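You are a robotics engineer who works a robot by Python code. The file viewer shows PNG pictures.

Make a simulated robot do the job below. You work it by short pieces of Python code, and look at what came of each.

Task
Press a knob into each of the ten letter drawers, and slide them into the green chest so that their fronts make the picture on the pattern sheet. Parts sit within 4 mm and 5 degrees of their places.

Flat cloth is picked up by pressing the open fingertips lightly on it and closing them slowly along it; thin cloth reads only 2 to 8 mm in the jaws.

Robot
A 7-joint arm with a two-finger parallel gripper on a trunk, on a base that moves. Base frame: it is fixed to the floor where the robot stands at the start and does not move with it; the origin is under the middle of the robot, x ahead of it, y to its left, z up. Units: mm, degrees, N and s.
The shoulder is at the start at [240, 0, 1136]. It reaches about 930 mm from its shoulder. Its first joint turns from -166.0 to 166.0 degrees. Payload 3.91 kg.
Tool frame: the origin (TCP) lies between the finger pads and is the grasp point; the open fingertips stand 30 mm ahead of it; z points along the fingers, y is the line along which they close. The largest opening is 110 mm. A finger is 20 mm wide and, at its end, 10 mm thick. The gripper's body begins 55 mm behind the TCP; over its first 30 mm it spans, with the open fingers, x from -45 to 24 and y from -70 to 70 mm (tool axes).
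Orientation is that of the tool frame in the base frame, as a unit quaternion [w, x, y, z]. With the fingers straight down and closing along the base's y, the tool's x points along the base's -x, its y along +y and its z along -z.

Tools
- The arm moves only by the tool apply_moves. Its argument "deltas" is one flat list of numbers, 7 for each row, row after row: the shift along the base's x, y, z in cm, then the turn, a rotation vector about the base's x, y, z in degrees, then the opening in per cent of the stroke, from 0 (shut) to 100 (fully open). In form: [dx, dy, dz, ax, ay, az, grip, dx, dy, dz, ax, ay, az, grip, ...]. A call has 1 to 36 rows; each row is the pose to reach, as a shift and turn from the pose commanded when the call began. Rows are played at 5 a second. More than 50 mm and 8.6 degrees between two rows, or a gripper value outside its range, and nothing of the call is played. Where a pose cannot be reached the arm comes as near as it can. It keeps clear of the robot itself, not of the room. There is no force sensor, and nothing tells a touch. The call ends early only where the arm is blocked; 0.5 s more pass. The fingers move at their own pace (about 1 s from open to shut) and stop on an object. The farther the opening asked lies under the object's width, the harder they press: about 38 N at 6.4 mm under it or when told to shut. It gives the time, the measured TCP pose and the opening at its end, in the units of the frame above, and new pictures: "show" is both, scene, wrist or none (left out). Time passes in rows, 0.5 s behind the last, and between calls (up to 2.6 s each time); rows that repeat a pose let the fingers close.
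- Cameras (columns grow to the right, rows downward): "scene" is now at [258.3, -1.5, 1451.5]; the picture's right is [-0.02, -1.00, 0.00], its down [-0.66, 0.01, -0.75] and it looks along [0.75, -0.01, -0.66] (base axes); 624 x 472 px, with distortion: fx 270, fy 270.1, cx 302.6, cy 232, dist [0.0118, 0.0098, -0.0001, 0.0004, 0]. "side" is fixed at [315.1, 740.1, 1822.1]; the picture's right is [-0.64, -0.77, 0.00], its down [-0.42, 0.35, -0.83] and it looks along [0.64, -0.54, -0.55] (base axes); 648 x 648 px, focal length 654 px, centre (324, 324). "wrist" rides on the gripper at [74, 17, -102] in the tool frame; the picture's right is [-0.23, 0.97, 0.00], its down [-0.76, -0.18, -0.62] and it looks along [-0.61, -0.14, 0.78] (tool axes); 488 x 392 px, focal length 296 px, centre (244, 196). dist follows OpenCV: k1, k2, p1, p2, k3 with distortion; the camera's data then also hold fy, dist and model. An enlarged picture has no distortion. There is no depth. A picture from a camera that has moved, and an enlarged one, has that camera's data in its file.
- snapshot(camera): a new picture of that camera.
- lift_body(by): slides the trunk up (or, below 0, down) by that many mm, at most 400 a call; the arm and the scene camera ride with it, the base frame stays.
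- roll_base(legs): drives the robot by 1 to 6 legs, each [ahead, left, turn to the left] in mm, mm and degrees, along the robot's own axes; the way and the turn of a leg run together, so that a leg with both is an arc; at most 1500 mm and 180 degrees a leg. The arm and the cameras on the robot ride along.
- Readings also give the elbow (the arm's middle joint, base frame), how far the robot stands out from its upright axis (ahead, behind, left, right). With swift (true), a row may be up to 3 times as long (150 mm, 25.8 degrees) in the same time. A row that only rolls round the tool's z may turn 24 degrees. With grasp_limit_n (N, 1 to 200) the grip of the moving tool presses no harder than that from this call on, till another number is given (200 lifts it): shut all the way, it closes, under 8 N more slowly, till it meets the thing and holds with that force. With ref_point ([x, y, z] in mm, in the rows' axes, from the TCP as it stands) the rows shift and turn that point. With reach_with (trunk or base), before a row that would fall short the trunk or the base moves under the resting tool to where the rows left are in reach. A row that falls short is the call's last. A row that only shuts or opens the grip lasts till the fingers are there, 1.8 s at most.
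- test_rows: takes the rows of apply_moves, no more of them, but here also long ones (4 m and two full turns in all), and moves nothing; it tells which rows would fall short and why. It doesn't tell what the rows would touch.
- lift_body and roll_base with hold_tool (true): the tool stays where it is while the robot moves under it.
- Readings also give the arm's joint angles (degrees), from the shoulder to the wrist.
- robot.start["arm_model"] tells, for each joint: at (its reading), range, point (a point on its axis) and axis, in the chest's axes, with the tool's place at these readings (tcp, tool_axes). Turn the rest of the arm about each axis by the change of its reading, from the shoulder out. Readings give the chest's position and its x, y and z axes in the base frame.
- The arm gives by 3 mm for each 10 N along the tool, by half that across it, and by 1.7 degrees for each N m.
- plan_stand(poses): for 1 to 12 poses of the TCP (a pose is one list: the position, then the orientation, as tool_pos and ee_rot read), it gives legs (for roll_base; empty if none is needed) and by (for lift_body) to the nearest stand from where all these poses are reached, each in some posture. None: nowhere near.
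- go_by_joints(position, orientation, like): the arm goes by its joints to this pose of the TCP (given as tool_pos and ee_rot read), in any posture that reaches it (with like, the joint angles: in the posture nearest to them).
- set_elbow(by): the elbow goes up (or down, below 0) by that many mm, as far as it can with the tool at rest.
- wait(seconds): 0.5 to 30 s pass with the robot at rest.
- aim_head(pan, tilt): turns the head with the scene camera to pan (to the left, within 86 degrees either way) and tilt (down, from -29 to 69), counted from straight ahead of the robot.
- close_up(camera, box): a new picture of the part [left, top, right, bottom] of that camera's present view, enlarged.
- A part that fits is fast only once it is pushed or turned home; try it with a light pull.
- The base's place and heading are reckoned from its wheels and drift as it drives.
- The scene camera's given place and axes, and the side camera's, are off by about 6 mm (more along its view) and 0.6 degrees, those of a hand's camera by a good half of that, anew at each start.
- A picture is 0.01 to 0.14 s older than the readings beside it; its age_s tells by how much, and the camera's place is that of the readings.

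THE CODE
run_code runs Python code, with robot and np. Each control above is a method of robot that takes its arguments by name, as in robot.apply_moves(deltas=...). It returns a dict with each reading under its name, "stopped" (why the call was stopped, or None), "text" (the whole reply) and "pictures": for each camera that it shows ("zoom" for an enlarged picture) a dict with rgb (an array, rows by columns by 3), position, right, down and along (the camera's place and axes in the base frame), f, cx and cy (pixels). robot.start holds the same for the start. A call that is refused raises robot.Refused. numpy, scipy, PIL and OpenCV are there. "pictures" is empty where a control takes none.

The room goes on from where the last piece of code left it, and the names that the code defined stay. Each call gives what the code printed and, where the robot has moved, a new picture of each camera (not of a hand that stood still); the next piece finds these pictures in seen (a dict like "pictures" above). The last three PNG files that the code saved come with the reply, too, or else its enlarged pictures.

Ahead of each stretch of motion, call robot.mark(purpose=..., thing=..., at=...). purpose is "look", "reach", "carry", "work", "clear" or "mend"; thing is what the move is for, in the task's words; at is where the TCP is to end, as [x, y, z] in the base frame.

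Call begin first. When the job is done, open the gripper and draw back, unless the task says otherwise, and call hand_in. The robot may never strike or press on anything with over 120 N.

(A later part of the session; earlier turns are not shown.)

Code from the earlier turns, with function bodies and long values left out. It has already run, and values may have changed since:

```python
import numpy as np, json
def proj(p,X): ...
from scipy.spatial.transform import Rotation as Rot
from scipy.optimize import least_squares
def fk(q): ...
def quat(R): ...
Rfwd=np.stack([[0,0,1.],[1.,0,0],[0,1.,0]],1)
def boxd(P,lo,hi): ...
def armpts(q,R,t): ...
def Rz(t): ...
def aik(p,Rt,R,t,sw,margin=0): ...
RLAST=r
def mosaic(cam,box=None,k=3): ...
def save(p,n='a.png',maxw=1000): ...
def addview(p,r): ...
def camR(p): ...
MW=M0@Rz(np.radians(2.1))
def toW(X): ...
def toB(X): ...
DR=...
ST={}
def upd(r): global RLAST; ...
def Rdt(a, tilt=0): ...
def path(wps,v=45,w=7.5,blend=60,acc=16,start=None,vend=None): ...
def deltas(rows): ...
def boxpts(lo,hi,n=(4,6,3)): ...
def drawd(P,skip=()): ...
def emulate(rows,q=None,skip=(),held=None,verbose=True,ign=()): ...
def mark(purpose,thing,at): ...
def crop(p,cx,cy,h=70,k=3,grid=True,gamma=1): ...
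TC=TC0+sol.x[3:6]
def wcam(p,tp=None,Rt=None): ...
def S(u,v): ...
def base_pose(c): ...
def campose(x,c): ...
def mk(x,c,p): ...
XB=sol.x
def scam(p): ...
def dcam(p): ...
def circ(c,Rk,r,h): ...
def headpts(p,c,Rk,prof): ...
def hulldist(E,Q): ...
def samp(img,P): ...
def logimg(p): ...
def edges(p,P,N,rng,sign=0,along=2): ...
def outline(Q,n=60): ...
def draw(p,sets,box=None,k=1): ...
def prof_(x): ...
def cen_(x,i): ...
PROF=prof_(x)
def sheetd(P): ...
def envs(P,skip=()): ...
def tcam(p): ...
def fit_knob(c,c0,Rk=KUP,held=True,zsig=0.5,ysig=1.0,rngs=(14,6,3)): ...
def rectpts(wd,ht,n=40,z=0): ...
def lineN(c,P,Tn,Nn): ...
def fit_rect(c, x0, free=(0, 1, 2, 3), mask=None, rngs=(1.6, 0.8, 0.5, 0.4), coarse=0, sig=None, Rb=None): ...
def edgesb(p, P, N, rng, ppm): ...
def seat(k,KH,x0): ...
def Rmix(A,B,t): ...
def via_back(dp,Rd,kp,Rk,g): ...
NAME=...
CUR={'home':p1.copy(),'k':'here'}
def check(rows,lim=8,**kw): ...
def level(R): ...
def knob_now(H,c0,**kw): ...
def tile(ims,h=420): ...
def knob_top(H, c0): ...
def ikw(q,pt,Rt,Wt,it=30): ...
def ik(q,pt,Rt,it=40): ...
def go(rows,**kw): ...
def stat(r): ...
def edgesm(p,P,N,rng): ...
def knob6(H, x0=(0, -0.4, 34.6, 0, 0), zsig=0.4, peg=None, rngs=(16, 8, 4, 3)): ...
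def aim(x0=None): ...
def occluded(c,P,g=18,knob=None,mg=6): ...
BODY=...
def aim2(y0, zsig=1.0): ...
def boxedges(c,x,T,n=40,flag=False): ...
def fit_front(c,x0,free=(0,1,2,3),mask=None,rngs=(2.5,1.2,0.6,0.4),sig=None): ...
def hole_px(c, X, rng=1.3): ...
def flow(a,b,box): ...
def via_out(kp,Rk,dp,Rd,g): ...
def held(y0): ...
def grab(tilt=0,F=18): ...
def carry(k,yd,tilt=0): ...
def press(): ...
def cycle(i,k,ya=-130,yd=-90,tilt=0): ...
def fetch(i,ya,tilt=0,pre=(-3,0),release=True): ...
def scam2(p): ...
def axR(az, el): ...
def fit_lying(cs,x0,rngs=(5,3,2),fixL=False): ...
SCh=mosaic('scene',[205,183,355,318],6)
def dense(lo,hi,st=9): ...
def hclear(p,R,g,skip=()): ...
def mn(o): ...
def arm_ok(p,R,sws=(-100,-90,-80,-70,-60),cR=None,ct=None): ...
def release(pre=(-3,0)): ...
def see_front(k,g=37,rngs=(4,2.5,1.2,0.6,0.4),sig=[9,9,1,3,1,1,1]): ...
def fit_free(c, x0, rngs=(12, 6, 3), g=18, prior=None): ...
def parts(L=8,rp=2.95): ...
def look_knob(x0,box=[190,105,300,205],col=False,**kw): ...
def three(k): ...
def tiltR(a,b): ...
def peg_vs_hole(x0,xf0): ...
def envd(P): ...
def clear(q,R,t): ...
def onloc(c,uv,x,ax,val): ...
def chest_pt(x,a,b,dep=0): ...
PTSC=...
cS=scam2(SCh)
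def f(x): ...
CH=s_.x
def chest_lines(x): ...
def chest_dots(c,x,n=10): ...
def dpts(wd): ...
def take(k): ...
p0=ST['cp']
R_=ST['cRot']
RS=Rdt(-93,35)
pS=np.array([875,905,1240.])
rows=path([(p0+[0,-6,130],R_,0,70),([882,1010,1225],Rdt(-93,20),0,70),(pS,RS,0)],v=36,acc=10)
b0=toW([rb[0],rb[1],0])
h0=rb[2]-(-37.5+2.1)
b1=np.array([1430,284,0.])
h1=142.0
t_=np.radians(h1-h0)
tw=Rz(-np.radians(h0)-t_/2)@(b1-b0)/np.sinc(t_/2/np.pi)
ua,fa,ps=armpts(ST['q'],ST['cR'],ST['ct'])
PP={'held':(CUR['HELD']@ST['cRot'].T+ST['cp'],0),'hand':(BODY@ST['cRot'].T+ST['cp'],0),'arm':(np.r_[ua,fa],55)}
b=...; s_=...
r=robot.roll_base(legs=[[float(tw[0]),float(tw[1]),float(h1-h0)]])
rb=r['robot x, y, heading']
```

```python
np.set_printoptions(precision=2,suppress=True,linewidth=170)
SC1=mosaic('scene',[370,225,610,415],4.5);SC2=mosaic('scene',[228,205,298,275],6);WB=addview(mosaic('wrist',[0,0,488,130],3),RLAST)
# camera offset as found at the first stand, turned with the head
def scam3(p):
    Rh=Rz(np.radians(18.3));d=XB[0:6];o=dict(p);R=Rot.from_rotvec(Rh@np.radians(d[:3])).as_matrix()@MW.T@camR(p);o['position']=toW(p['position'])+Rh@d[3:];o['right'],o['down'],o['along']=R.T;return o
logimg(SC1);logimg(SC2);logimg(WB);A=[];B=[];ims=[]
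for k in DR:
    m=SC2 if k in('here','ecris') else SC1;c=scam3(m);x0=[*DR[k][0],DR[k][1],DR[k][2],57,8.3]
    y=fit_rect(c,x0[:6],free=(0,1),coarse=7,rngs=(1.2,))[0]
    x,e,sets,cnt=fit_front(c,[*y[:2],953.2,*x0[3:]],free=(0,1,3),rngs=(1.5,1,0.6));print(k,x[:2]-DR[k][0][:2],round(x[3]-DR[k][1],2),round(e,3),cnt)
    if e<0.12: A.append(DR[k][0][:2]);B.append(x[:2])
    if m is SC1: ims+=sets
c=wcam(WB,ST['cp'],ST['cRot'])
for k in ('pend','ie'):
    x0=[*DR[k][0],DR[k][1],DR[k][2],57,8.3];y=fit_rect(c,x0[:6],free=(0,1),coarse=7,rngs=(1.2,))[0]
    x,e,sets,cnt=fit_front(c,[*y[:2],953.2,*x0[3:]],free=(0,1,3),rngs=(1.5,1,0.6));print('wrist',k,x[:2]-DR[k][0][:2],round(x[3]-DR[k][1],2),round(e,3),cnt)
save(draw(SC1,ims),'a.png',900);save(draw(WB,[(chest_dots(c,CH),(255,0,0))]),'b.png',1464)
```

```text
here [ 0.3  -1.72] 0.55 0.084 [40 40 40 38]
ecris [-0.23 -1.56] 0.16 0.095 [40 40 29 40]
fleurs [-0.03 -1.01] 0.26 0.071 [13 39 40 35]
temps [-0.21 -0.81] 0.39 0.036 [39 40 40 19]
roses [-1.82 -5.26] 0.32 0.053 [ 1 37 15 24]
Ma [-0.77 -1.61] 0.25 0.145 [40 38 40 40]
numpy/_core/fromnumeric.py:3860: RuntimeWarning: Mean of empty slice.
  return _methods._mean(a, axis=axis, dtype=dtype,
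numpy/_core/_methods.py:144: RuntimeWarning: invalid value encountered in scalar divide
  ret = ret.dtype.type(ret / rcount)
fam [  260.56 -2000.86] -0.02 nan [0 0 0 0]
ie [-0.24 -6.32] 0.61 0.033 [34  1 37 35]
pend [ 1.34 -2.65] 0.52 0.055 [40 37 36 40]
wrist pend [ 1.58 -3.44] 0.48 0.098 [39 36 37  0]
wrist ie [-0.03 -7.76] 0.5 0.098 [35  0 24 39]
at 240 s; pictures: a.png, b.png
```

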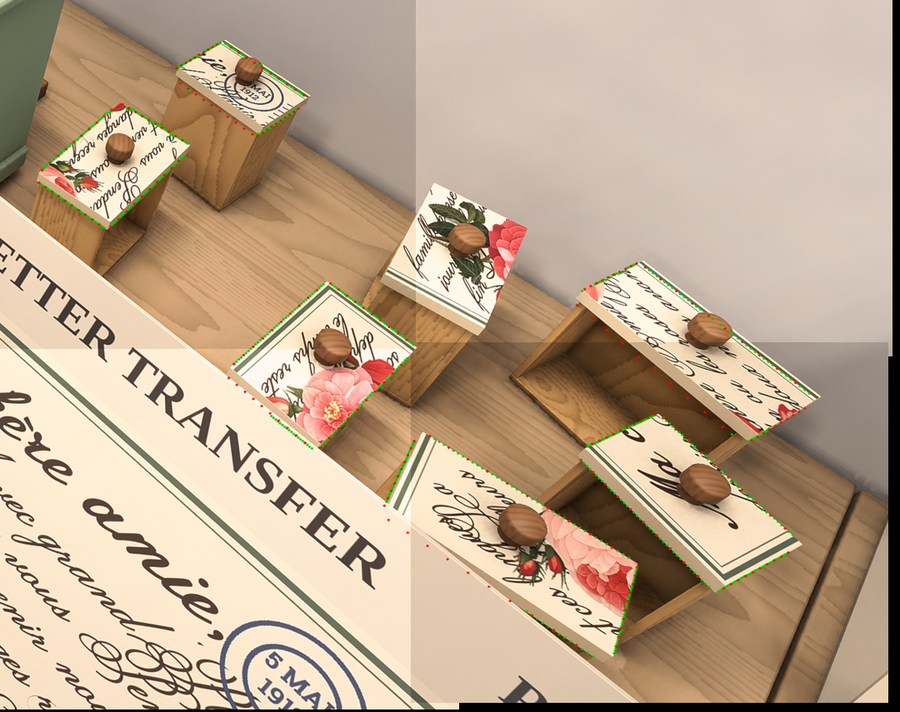

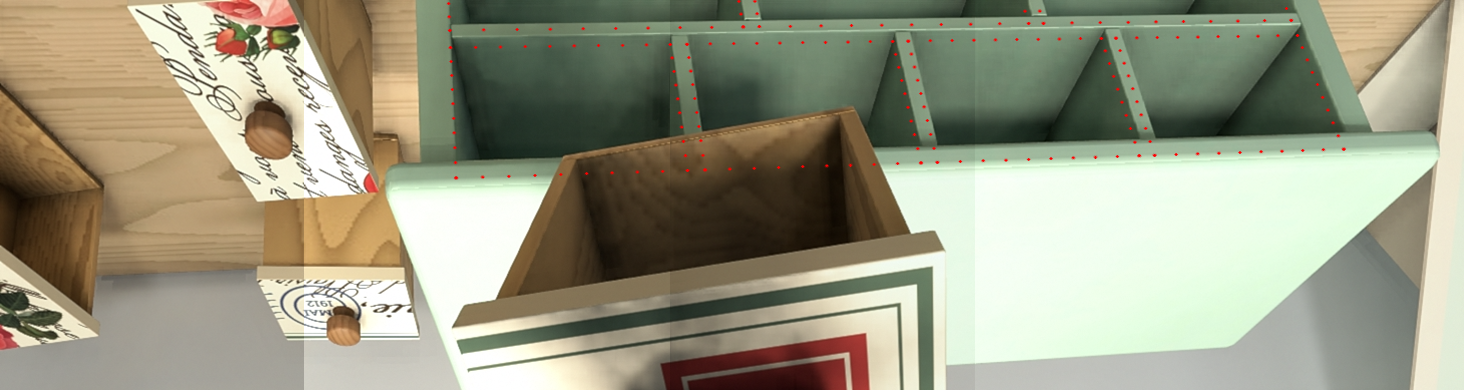

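```python
np.set_printoptions(precision=1,suppress=True,linewidth=170)
for k in DR: DR[k][0]=DR[k][0]+[0,-1.5,0];DR[k][1]+=0.3
CH=np.array([788.5,858.5,896,-0.2,6,6.])
def envs(P,skip=()):
    return dict(sheet=np.minimum(sheetd(P),boxd(P,[1080,700,840],[1340,780,1030])),chest=np.minimum.reduce([boxd(P,[624,856.5,840],[953,968,1086]),boxd(P,[617,847,1071],[959,968,1086]),boxd(P,[617,847,840],[959,968,890]),boxd(P,[665,960,840],[915,990,1056])]),table=boxd(P,[-2000,556,800],[4000,1200,850]),wall=1174-P[...,1],louvre=boxd(P,[1465,973,840],[1900,1177,1120]),drawers=drawd(P,skip),tray=boxd(P,[516,598,840],[605,830,863]))
BAY={'Ma':(-117,2),'here':(-39,2),'ie':(39,2),'25c':(117,2),'fam':(-104,1),'pend':(0,1),'fleurs':(104,1),'temps':(-104,0),'roses':(0,0),'ecris':(104,0)}
def bay_pose(k,gap=0):
    # front-face centre and drawer axes (x=up, y, z=out of the front) when the drawer is `gap` mm short of home
    a,row=BAY[k];R=Rz(np.radians(CH[3]))@np.stack([[0,0,1.],[-1.,0,0],[0,-1.,0]],1)
    return chest_pt(CH,a,60*row+(60-CH[5])/2+1.0,-8-gap),R
def hand_for(k,gap):
    c_,Rd=bay_pose(k,gap);R=Rd@CUR['TR'].T;return c_-R@CUR['Tp'],R
def fkW(q):
    p,R,ps,ax=fk(q);return ST['cR']@p+ST['ct'],ST['cR']@R
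pP,RP=hand_for('25c',96+14);print(pP,RP,np.linalg.det(bay_pose('25c')[1]))
for dz in (0,90,150):
  for sw in (-85,-75):
    qe=[q for q in aik(pP+[0,0,dz],RP,ST['cR'],ST['ct'],sw) if q[1]>0 and q[5]>0]
    if not qe: print(dz,sw,'none');continue
    qe=qe[0];w={};ps_=[]
    for s_ in np.linspace(0,1,21):
        q=ST['q']+s_*(qe-ST['q']);p,R=fkW(q);ps_.append(p);ua,fa,ps=armpts(q,ST['cR'],ST['ct'])
        for n,(P,rad) in {'held':(CUR['HELD']@R.T+p,0),'hand':(BODY@R.T+p,0),'arm':(np.r_[ua,fa],50)}.items():
            for k,d in envs(P).items(): w[(n,k)]=min(w.get((n,k),1e3),round(d.min()-rad))
        w['self']=min(w.get('self',1e3),round(clear(q,ST['cR'],ST['ct'])[1]))
    print(dz,sw,qe,{k:v for k,v in w.items() if v<60},np.array(ps_)[[5,10,15]].tolist().__repr__()[:0],np.array(ps_)[[5,10,15]].ravel())
save(crop(SCh,548,770,10,3),'a.png')
```

```text
[ 905.2  707.3 1044.5] [[-0.1  1.   0. ]
 [ 0.  -0.   1. ]
 [ 1.   0.1 -0. ]] 1.0000000000000002
0 -85 [-91.5  86.8 108.6 130.7 -25.9  14.9 127.5] {('held', 'sheet'): 58, ('held', 'chest'): 0, ('hand', 'sheet'): 28, 'self': 28}  [ 813.8  762.6 1185.4  786.4  755.1 1137.1  818.5  737.3 1089.2]
0 -75 [-88.3  95.4 112.8 130.7 -52.2  20.7 150.7] {('held', 'sheet'): 58, ('held', 'chest'): 0, ('hand', 'sheet'): 28, 'self': 36}  [ 837.5  773.5 1179.7  818.7  771.6 1124.3  842.4  749.  1076.3]
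90 -85 [-93.   93.   95.6 133.8 -17.3  12.4 105.3] {('held', 'sheet'): 54, ('held', 'chest'): 21, 'self': 25}  [ 815.6  760.6 1218.6  791.1  753.4 1205.8  824.2  737.2 1180.8]
90 -75 [-91.8 102.2  99.7 133.8 -50.1  17.7 135.1] {('held', 'sheet'): 54, ('held', 'chest'): 3, 'self': 29}  [ 841.2  769.  1209.7  823.9  766.8 1184.7  846.   746.3 1158.9]
150 -85 [-93.7  96.9  86.5 133.6  -8.3  12.5  86.8] {('held', 'chest'): 34, 'self': 24}  [ 812.6  759.2 1245.2  790.7  750.9 1259.9  828.2  735.9 1249.2]
150 -75 [-94.  106.1  90.4 133.6 -44.3  16.7 119.9] {('held', 'chest'): 28, 'self': 24}  [ 838.   765.8 1233.7  820.2  762.5 1232.4  844.2  743.6 1220.9]
at 240 s; pictures: a.png
```

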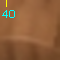

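```python
def Rbay(delta=0): return Rfwd@Rz(-np.radians(delta))
for k in ('25c','ie','fleurs','ecris','pend','roses','temps','Ma'):
    print(k)
    for sw in (-105,-95,-85,-75):
        o=[]
        for gap in (110,55,0):
            p=bay_pose(k,gap)[0]-[0,33,0];qq=[q for q in aik(p,Rfwd,ST['cR'],ST['ct'],sw,-30) if q[1]>0 and q[5]>0]
            q=qq[0];o.append(str(np.round(q[[0,1,4,5,6]]).astype(int).tolist())+str([round(v) for v in clear(q,ST['cR'],ST['ct'])]))
        print('  ',sw,*o)
save(crop(SCh,548,770,10,3),'a.png')
```

```text
25c
   -105 [-97, 69, 39, 18, 74][146, 16] [-86, 69, 49, 11, 64][106, 43] [-76, 69, 74, 6, 39][71, 65]
   -95 [-94, 78, 5, 14, 105][146, 22] [-84, 78, -12, 7, 121][105, 46] [-74, 78, -66, 4, 174][70, 68]
   -85 [-91, 86, -32, 16, 139][146, 28] [-82, 86, -59, 13, 164][105, 52] [-72, 86, -86, 13, -171][70, 70]
   -75 [-88, 95, -55, 23, 159][146, 36] [-78, 95, -75, 21, 176][105, 59] [-69, 94, -91, 21, -170][70, 72]
ie
   -105 [-90, 69, 29, 26, 81][155, 35] [-81, 69, 31, 19, 79][148, 53] [-73, 69, 34, 15, 77][138, 69]
   -95 [-89, 77, 6, 23, 101][155, 36] [-80, 77, 1, 17, 105][148, 55] [-72, 77, -6, 12, 111][138, 70]
   -85 [-87, 86, -19, 24, 122][155, 40] [-78, 86, -29, 19, 131][148, 60] [-70, 85, -42, 16, 142][138, 71]
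   -75 [-84, 94, -39, 28, 139][155, 46] [-76, 94, -51, 25, 149][148, 65] [-67, 93, -62, 22, 158][138, 73]
fleurs
   -105 [-96, 65, 29, 21, 91][99, 15] [-86, 65, 27, 13, 93][88, 43] [-76, 65, 22, 7, 97][66, 64]
   -95 [-93, 74, 0, 18, 117][99, 25] [-83, 74, -17, 12, 133][88, 48] [-74, 73, -44, 9, 158][66, 68]
   -85 [-90, 82, -29, 21, 143][99, 33] [-80, 82, -49, 17, 161][88, 55] [-70, 81, -69, 17, 179][66, 71]
   -75 [-85, 89, -50, 26, 160][99, 42] [-76, 89, -66, 25, 174][88, 64] [-67, 89, -81, 25, -175][66, 73]
ecris
   -105 [-97, 62, 22, 23, 105][46, 15] [-87, 62, 14, 17, 112][28, 42] [-76, 62, 1, 11, 124][28, 64]
   -95 [-93, 69, -3, 22, 127][46, 25] [-83, 69, -20, 17, 142][28, 49] [-73, 69, -40, 14, 160][28, 68]
   -85 [-88, 77, -28, 24, 148][46, 36] [-78, 77, -45, 22, 163][28, 58] [-69, 77, -62, 21, 177][28, 71]
   -75 [-83, 84, -47, 30, 163][46, 46] [-74, 84, -62, 28, 175][28, 68] [-65, 84, -74, 28, -176][28, 74]
pend
   -105 [-87, 66, 23, 31, 94][98, 43] [-79, 66, 21, 26, 95][88, 60] [-70, 66, 19, 21, 97][88, 70]
   -95 [-85, 73, 4, 30, 109][98, 45] [-77, 73, -1, 25, 113][88, 63] [-69, 73, -7, 21, 118][88, 72]
   -85 [-82, 81, -16, 31, 125][98, 50] [-75, 81, -24, 26, 131][88, 68] [-67, 81, -32, 23, 137][88, 73]
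   -75 [-79, 88, -34, 34, 138][98, 57] [-72, 88, -42, 31, 144][88, 70] [-64, 88, -50, 28, 150][88, 75]
roses
   -105 [-86, 62, 20, 34, 103][45, 45] [-78, 62, 16, 29, 106][28, 62] [-69, 62, 12, 25, 109][28, 70]
   -95 [-84, 69, 2, 33, 117][45, 48] [-76, 69, -4, 28, 121][28, 65] [-67, 69, -11, 25, 126][28, 72]
   -85 [-81, 76, -16, 34, 130][45, 53] [-73, 76, -24, 30, 136][28, 68] [-65, 76, -32, 27, 142][28, 74]
   -75 [-77, 83, -33, 37, 142][45, 61] [-70, 83, -41, 34, 148][28, 71] [-62, 82, -49, 32, 153][28, 76]
temps
   -105 [-72, 63, 17, 47, 103][45, 68] [-65, 63, 15, 43, 105][28, 73] [-58, 63, 12, 40, 106][28, 77]
   -95 [-72, 69, 3, 46, 111][45, 69] [-65, 69, 0, 42, 113][28, 74] [-57, 69, -3, 39, 115][28, 78]
   -85 [-70, 75, -11, 46, 120][45, 71] [-63, 75, -14, 43, 122][28, 75] [-56, 74, -18, 40, 124][28, 80]
   -75 [-68, 80, -24, 48, 128][45, 72] [-61, 80, -28, 45, 130][28, 77] [-54, 80, -32, 43, 131][28, 81]
Ma
   -105 [-73, 71, 20, 44, 89][155, 69] [-66, 71, 19, 40, 89][148, 73] [-59, 72, 19, 36, 90][148, 78]
   -95 [-73, 78, 5, 42, 98][155, 69] [-66, 78, 4, 38, 99][148, 74] [-59, 78, 2, 35, 100][148, 78]
   -85 [-72, 84, -9, 43, 108][155, 70] [-66, 84, -12, 39, 110][148, 74] [-58, 84, -14, 36, 111][148, 79]
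   -75 [-70, 91, -24, 44, 117][155, 71] [-64, 90, -27, 41, 119][148, 76] [-57, 90, -30, 38, 120][148, 80]
at 240 s; pictures: a.png
```

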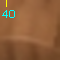

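```python
pE=pP+[-25,0,135];qe=[q for q in aik(pE,RP,ST['cR'],ST['ct'],-85) if q[1]>0 and q[5]>0][0];w={}
for s_ in np.linspace(0,1,31):
    q=ST['q']+s_*(qe-ST['q']);p,R=fkW(q);ua,fa,ps=armpts(q,ST['cR'],ST['ct'])
    for n,(P,rad) in {'held':(CUR['HELD']@R.T+p,0),'hand':(BODY@R.T+p,0),'arm':(np.r_[ua,fa],50)}.items():
        for k,d in envs(P).items(): w[(n,k)]=min(w.get((n,k),1e3),round(d.min()-rad))
    w['self']=min(w.get('self',1e3),round(clear(q,ST['cR'],ST['ct'])[1]))
print(qe,{k:v for k,v in w.items() if v<70});assert min(w.values())>25
mark('carry',NAME['25c']+' to its bay',pE)
r=robot.go_by_joints(position=[float(v) for v in toB(pE)],orientation=quat(MW@RP),like=[float(v) for v in qe]);ST['cp'],ST['cRot']=pE.copy(),RP.copy();stat(r)
```

```text
[-92.1  95.9  89.2 129.4  -8.9  15.3  90. ] {('held', 'chest'): 32, 'self': 28}
Traceback (most recent call last):
  File "code98", line 10, in <module>
    r=robot.go_by_joints(position=[float(v) for v in toB(pE)],orientation=quat(MW@RP),like=[float(v) for v in qe]);ST['cp'],ST['cRot']=pE.copy(),RP.copy();stat(r)
Refused: it found no way there; nothing moved
at 240 s; pictures: scene, wrist, side
```

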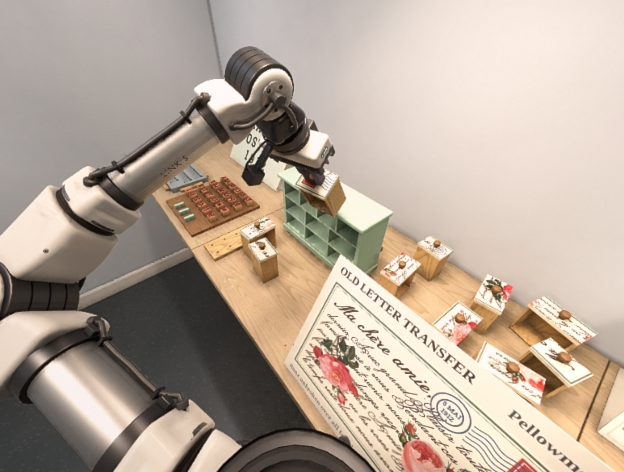

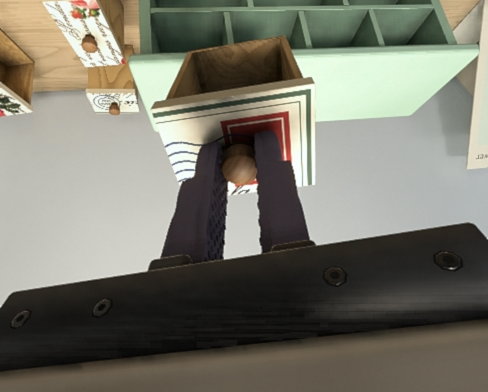

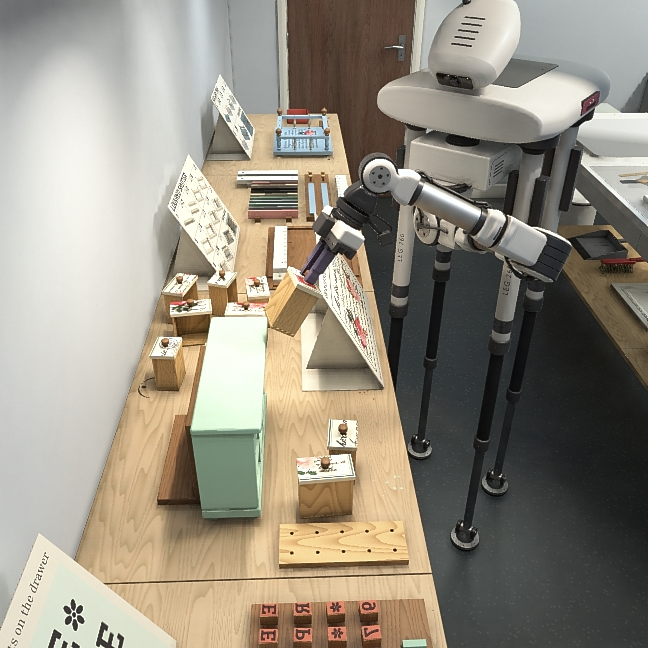

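```python
def jrows(q0,q1,n):
    return [(*fkW(q0+s_*(q1-q0)),0) for s_ in np.linspace(0,1,n+1)[1:]]
rows=jrows(ST['q'],qe,28);print(robot.test_rows(deltas=deltas(rows))['text'])
rows2=jrows(ST['q'],qe,20)+[(pP+[0,0,70],RP,0),(pP,RP,0),(pP+[0,55,0],RP,0),(pP+[0,110,0],RP,0)];print(robot.test_rows(deltas=deltas(rows2))['text'])
```

```text
every row is in reach
every row is in reach
at 240 s; pictures: scene, wrist, side
```

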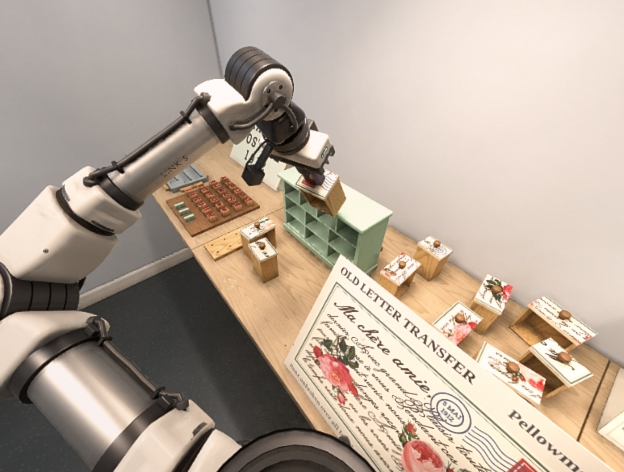

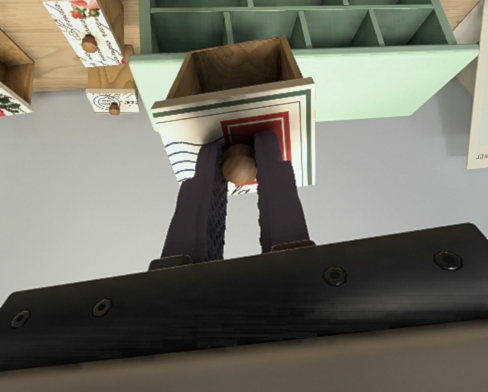

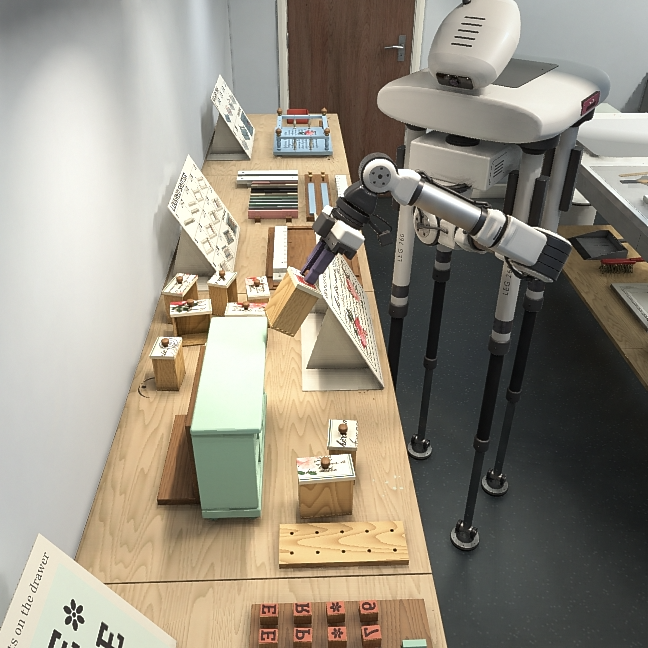

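```python
wps=[(p,R,0,0) for p,R,g in jrows(ST['q'],qe,24)]
e0=ST['cp']-fkW(ST['q'])[0];e1=pE-wps[-1][0];wps=[(p+e0*(1-(i+1)/24)+e1*(i+1)/24,R,g,b) for i,(p,R,g,b) in enumerate(wps)]
wps=wps[:-4]+[(pE+[8,0,0],RP,0,45),(pP+[0,-4,40],RP,0,25),(pP,RP,0)]
rows=path(wps,v=40,w=7.8,acc=10,vend=7)
qs,w=emulate([(p,R,16) for p,R,g in rows],held=CUR['HELD']);print(np.round(qs[::3]).astype(int))
check([(p,R,16) for p,R,g in rows],held=CUR['HELD'],lim=3)
assert qs[-1][5]>0
mark('carry',NAME['25c']+' to its bay',pP);go(rows)
HP=addview(mosaic('wrist',[40,0,440,260],3.3),RLAST);save(HP,'a.png',1320)
```

```text
32 rows, ik err 0.0 end q [-92.7  82.9 106.8 130.6  -8.5  13.7 111.5] swivel -100 -90 
 min [ -93.3   82.9   57.5  113.7 -100.4  -81.5  -20. ] max [-62.9  99.4 106.8 132.7  -8.5  13.7 111.5] 
 near: {('hand', 'sheet'): (28, 31), ('held', 'chest'): (3, 31), ('arm', 'self'): (25, 29)}
[[ -63   99   57  114 -100  -82  -20]
 [ -65   98   60  115  -91  -74  -10]
 [ -68   96   63  117  -78  -63    6]
 [ -72   94   66  119  -67  -51   22]
 [ -75   93   70  121  -58  -39   38]
 [ -79   93   74  123  -50  -27   53]
 [ -83   95   79  125  -42  -14   67]
 [ -87   96   84  127  -32   -1   80]
 [ -91   97   88  130  -20   11   91]
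 [ -93   89  100  133  -11   13  105]
 [ -93   83  106  131   -9   14  111]]
 plan 32 rows, end sw -90 {('hand', 'sheet'): 28, ('held', 'chest'): 3, ('arm', 'self'): 25}
t 247.2 p [ 905.9  707.  1042.8] err [ 0.7 -0.3 -1.7] [ 0.1 -0.1 -0.2] g 16.2 q [-93  82 108 130  -8  14 112] sw -90 elbow z 1111 trunk 1.0
at 247 s; pictures: scene, wrist, side, a.png
```

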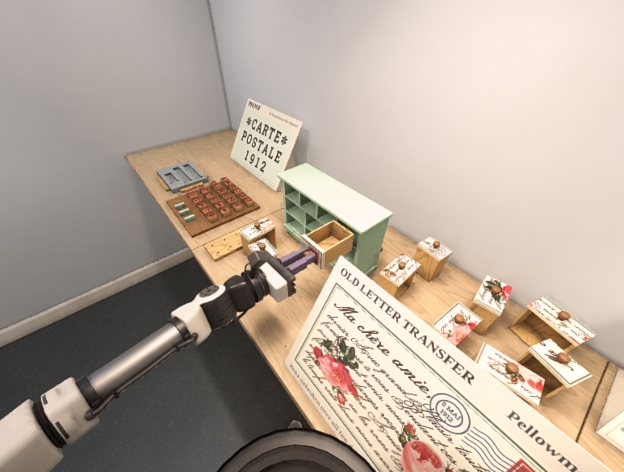

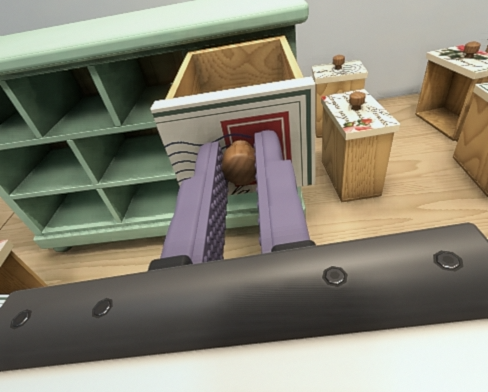

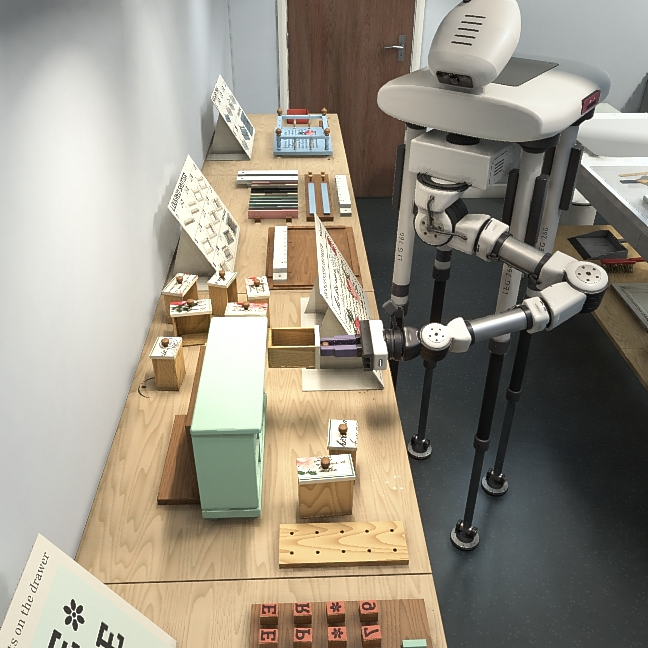

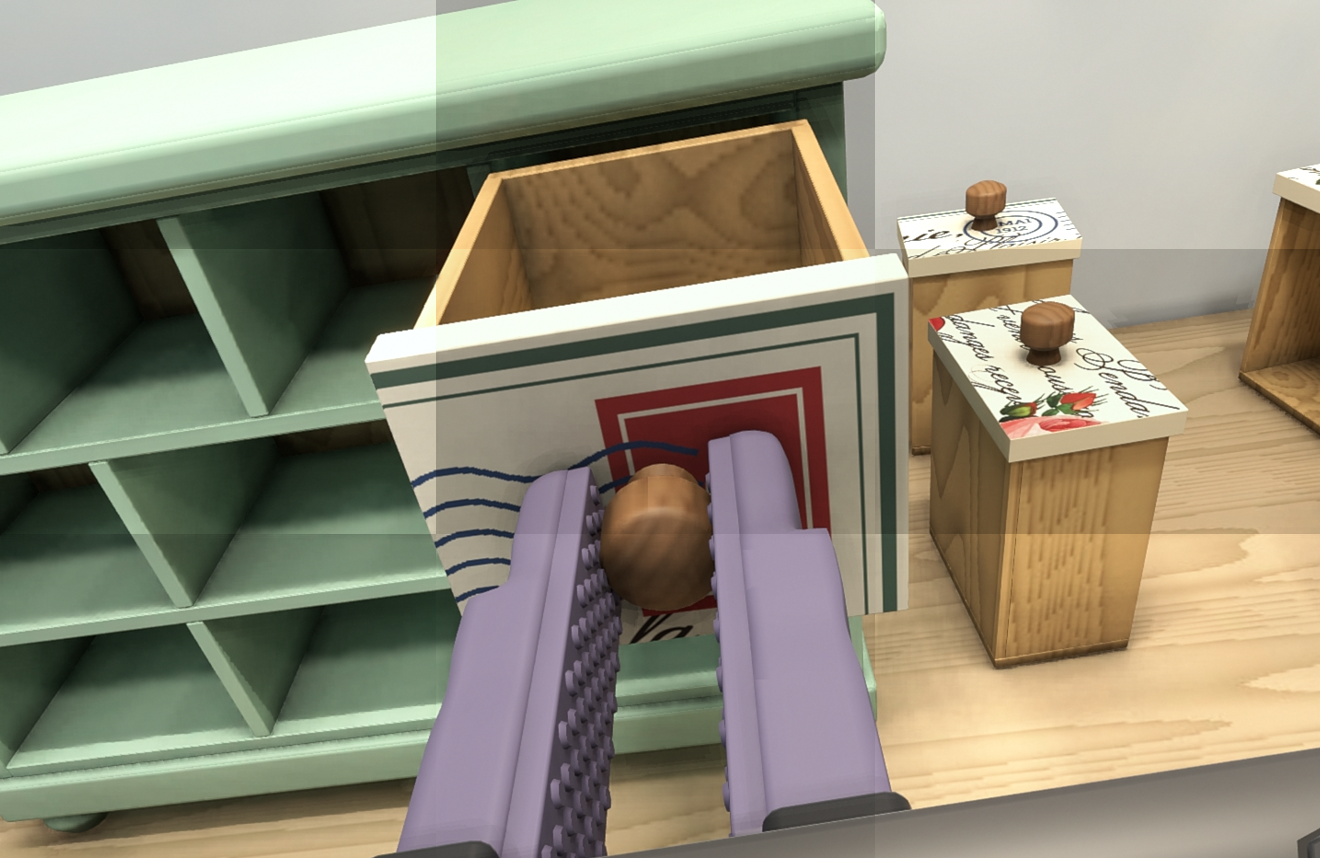

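```python
np.set_printoptions(precision=2,suppress=True,linewidth=170)
def RV(a): return Rot.from_rotvec(np.radians(a)).as_matrix()
def seg(p,q,n,m=0.06): s=np.linspace(m,1-m,n)[:,None];p,q=np.array(p,float),np.array(q,float);return p+s*(q-p),np.tile((q-p)/np.linalg.norm(q-p),(n,1))
def pn(c,P,Tn):
    a=proj(c,P);t=proj(c,P+0.2*Tn)-a;t/=np.linalg.norm(t,axis=1)[:,None];return a,np.stack([t[:,1],-t[:,0]],1)
def fit_lines(c,model,x0,sig,mask,rngs,ppm,thr=0.04,img=None):
    x=np.array(x0,float);x0=x.copy();sig=np.array(sig,float);h,w=c['rgb'].shape[:2];q=c if img is None else img
    for rng in rngs:
        P,Tn,lab=model(x);a,n=pn(c,P,Tn);ok=(a[:,0]>8)&(a[:,1]>8)&(a[:,0]<w-8)&(a[:,1]<h-8)&~mask(a,P)
        idx=np.where(ok)[0];E,g=edges(q,a[idx],n[idx],max(2,rng*ppm),along=0.6*ppm);idx=idx[g>thr];E=E[g>thr];sc=max(0.6,rng*ppm*0.3)
        def res(x):
            P,Tn,_=model(x);a,n=pn(c,P[idx],Tn[idx]);return ((E-a)*n).sum(1)
        def f(x):
            r=res(x);return np.r_[np.sign(r)*sc*np.sqrt(np.log1p((r/sc)**2))/1.5,(x-x0)/sig]
        s_=least_squares(f,x,x_scale=np.minimum(sig,1));x=s_.x
    r=res(x);sd=np.sqrt(np.diag(np.linalg.inv(s_.jac.T@s_.jac)))
    return x,r,np.array(lab)[idx],E,sd
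WB_={75:70.4,101:96.6};TOPB,BOTB,LEN=25.1,-27.0,103.8
def drawer_corners(wd): return [boxpts([-28.5,-wd/2,0],[28.5,wd/2,-8.2],(2,2,2)),boxpts([BOTB,-WB_[wd]/2,-8],[TOPB,WB_[wd]/2,-LEN],(2,2,2))]
def held_mask(H,a,Tp,TR,wd,mg=5):
    t=tcam(H);bad=occluded(H,a)
    for B in drawer_corners(wd): bad|=hulldist(a,proj(t,B@TR.T+Tp))<mg
    return bad
def drawer_model(H,Tp0,TR0,wd):
    # silhouette edges of the front plate and of the box, in the tool frame
    cam=TR0.T@(TC-Tp0);L=[];wb=WB_[wd]/2
    def box_sil(lo,hi,tag,n):
        lo,hi=np.array(lo,float),np.array(hi,float)
        for ax in range(3):
            o=[i for i in range(3) if i!=ax]
            for s0 in(0,1):
                for s1 in(0,1):
                    p=lo.copy();p[o[0]]=(lo,hi)[s0][o[0]];p[o[1]]=(lo,hi)[s1][o[1]];q=p.copy();q[ax]=hi[ax]
                    v0=(cam[o[0]]>hi[o[0]]) if s0 else (cam[o[0]]<lo[o[0]]);v1=(cam[o[1]]>hi[o[1]]) if s1 else (cam[o[1]]<lo[o[1]])
                    if v0!=v1 and hi[ax]-lo[ax]>20 and not(tag=='b' and ax!=2 and p[2]==hi[2]): P,Tn=seg(p,q,n);L.append((P,Tn,[f'{tag}{ax}{s0}{s1}']*n))
    box_sil([-28.5,-wd/2,-8.2],[28.5,wd/2,0],'f',30);box_sil([BOTB,-wb,-LEN],[TOPB,wb,-8.2],'b',30)
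    P=np.concatenate([l[0] for l in L]);Tn=np.concatenate([l[1] for l in L]);lab=sum([l[2] for l in L],[]);isb=np.array([l[0]=='b' for l in lab])
    def model(x): R=RV(x[3:6])@TR0;return P@R.T+Tp0+x[:3],Tn@R.T,lab
    fr=proj(tcam(H),drawer_corners(wd)[0]@TR0.T+Tp0)
    def mask(a,P_): return occluded(H,a,knob=Tp0)|(isb&(hulldist(a,fr)<8))
    return model,mask
def fit_held(H,rngs=(2.5,1.2,0.6,0.4)):
    t=tcam(H);model,mask=drawer_model(H,CUR['Tp'],CUR['TR'],CUR['wd'])
    x,r,lab,E,sd=fit_lines(t,model,np.zeros(6),[1,1,1,1,2,1],mask,rngs,H['f']/190)
    print(' held',x,'med',round(np.median(np.abs(r)),2),{str(l):(int((lab==l).sum()),round(float(np.median(r[lab==l])),1)) for l in np.unique(lab)})
    return CUR['Tp']+x[:3],RV(x[3:6])@CUR['TR'],[(E,(255,255,0))],float(np.median(np.abs(r)))
INS=[]
def chest_model(x):
    # x: u,v,z, yaw, t, ts, pitch, roll
    R=RV([x[6],x[7],x[3]]);P=[];Tn=[];lab=[]
    for p,q,nn,l in chest_lines(x):
        a,t=seg([p[0],0,p[1]],[q[0],0,q[1]],14 if l[2] in('lo','hi') else 10);P.append(a);Tn.append(t);lab+=[f'{l[0]}_{l[1]}_{l[2]}']*len(a)
    return (np.concatenate(P)-[0,0,90])@R.T+x[:3]+[0,0,90],np.concatenate(Tn)@R.T,lab
logimg(HP);Tp,TR,s1,e=fit_held(HP);c=wcam(HP,ST['cp'],ST['cRot'])
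x,r,lab,E,sd=fit_lines(c,chest_model,np.r_[CH,0,0],[5,5,5,1,1,1,0.3,0.3],lambda a,P:held_mask(HP,a,Tp,TR,75),(3,2,1.2,0.7,0.5),HP['f']/290);XC=x
print(x,sd,np.median(np.abs(r)),len(r));print({str(l):round(float(np.median(r[lab==l])),1) for l in np.unique(lab)})
save(draw(HP,s1+[(E,(0,0,255)),(proj(c,chest_model(x)[0][::2]),(255,0,0))]),'a.png',1320)
```

```text
held [ 0.02 -0.02 -0.04 -0.1  -0.01  0.01] med 0.14 {'b110': (30, 0.1), 'b210': (27, 0.1), 'b211': (27, -0.2), 'f001': (30, -0.0), 'f011': (18, -0.0), 'f101': (7, -0.3), 'f110': (29, -0.0)}
[786.82 860.38 893.25  -0.22   5.92   5.07   0.05   0.19] [0.27 0.41 0.22 0.12 0.15 0.11 0.15 0.05] 0.15926161718626206 197
{'0_-156_hi': 0.1, '0_-156_lo': -0.2, '0_-156_r': -0.0, '0_-52_hi': 0.2, '0_-52_l': -0.2, '0_-52_lo': -0.3, '0_52_lo': 0.0, '1_-156_hi': 0.0, '1_-156_lo': -0.1, '1_-156_r': 0.0, '1_-52_hi': 0.3, '1_-52_l': -0.0, '1_-52_lo': -0.0, '2_-78_hi': 0.0, '2_-78_lo': 0.1, '2_-78_r': 0.1, '2_0_hi': -0.0, '2_0_l': 0.2, '2_0_lo': 0.2, '2_0_r': -0.3, '2_78_hi': -0.3}
at 247 s; pictures: a.png
```

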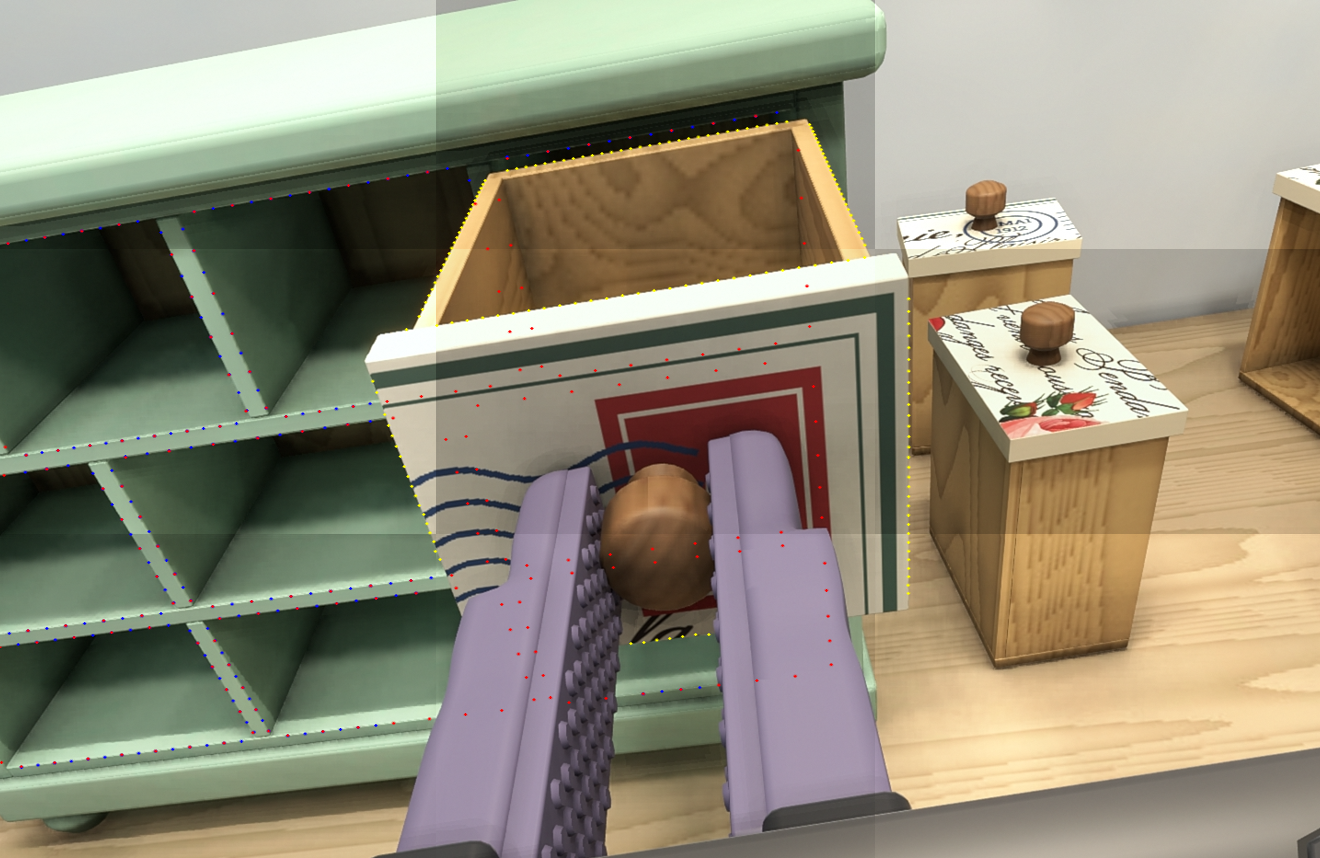

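```python
def bay_pose(k,gap=0,x=None,drop=0):
    x=XC if x is None else x;a,row=BAY[k];R=RV([x[6],x[7],x[3]])
    return (np.array([a,-8.2-gap,60*row+(60-x[5])/2+0.95-drop])-[0,0,90])@R.T+x[:3]+[0,0,90],R@np.stack([[0,0,1.],[-1.,0,0],[0,-1.,0]],1)
def hand_for(k,gap,x=None,drop=0):
    c_,Rd=bay_pose(k,gap,x,drop);R=Rd@CUR['TR'].T;return c_-R@CUR['Tp'],R
BL_=LEN-8.2
def ins_mask(c,a):
    bad=np.zeros(len(a),bool)
    for k,wd in INS:
        c_,Rd=bay_pose(k,0,drop=1.4);bad|=hulldist(a,proj(c,boxpts([-28.5,-wd/2,1],[28.5,wd/2,-8.2],(2,2,2))@Rd.T+c_))<9
        bad|=hulldist(a,headpts(c,c_,Rd,PROF))<8
    return bad
def measure(k,rngs=(2.5,1.5,0.8,0.5),box=[20,0,468,260]):
    global XC
    H=addview(mosaic('wrist',box,3.2),RLAST);logimg(H);R=ST['cRot'];Tp,TR,s1,e=fit_held(H);c=wcam(H,ST['cp'],R)
    mask=lambda a,P:held_mask(H,a,Tp,TR,CUR['wd'])|ins_mask(c,a)
    x,r,lab,E,sd=fit_lines(c,chest_model,XC,[3,3,3,0.4,0.05,0.05,0.25,0.25],mask,rngs,H['f']/290)
    CUR['Tp'],CUR['TR']=Tp,TR;XC=x.copy()
    c_,Rd=bay_pose(k,0);Rh=R@TR;ph=ST['cp']+R@Tp;back=Rd.T@(ph+Rh@[0,0,-LEN]-c_);front=Rd.T@(ph-c_);ang=np.degrees(Rot.from_matrix(Rd.T@Rh).as_rotvec())
    CUR.update(back=back,front=front,ang=ang,ok=e<0.5 and np.median(np.abs(r))<0.5 and sd[[0,2]].max()<0.6,img=draw(H,s1+[(E,(0,0,255)),(proj(c,chest_model(x)[0][::2]),(255,0,0))]))
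    print(' chest',x[[0,1,2,3,6,7]],'sd',sd[:3],'med',round(np.median(np.abs(r)),2),len(r),'\n back off: up %.2f left %.2f gap %.1f | front up %.2f left %.2f out %.1f | ang'%(back[0],back[1],back[2]+8.2,*front),ang)
CUR['Tp'],CUR['TR']=Tp,TR
p_,R_=hand_for('25c',BL_+3);print(p_-ST['cp'])
mark('work','slide the '+NAME['25c']+' into its bay',hand_for('25c',0)[0])
go([(p_-[0,9,0]+(ST['cp']-p_)*[0.3,0,0.3],R_,0),(p_-[0,3.5,0],R_,0),(p_,R_,0)])
measure('25c');save(CUR['img'][60:420,380:1000],'a.png')
```

```text
[-1.41 13.03 -2.87]
t 248.1 p [ 903.25  721.05 1042.2 ] err [-0.57  0.73  0.54] [ 0.09 -0.22 -0.15] g 16.2 q [-90  81 107 129  -8  13 112] sw -91 elbow z 1108 trunk 1.0  
 held [-0.02 -0.    0.   -0.01 -0.06  0.01] med 0.21 {'b110': (30, 0.1), 'b210': (27, 0.2), 'b211': (27, -0.3), 'f001': (30, 0.2), 'f011': (19, -0.0), 'f101': (7, -0.1), 'f110': (30, 0.0)}
 chest [786.59 860.6  893.05  -0.15   0.09   0.33] sd [0.22 0.31 0.15] med 0.15 219 
 back off: up 0.36 left -0.12 gap 3.3 | front up 0.53 left 0.03 out 98.9 | ang [-0.08  0.1   0.13]
at 248 s; pictures: scene, wrist, side, a.png
```

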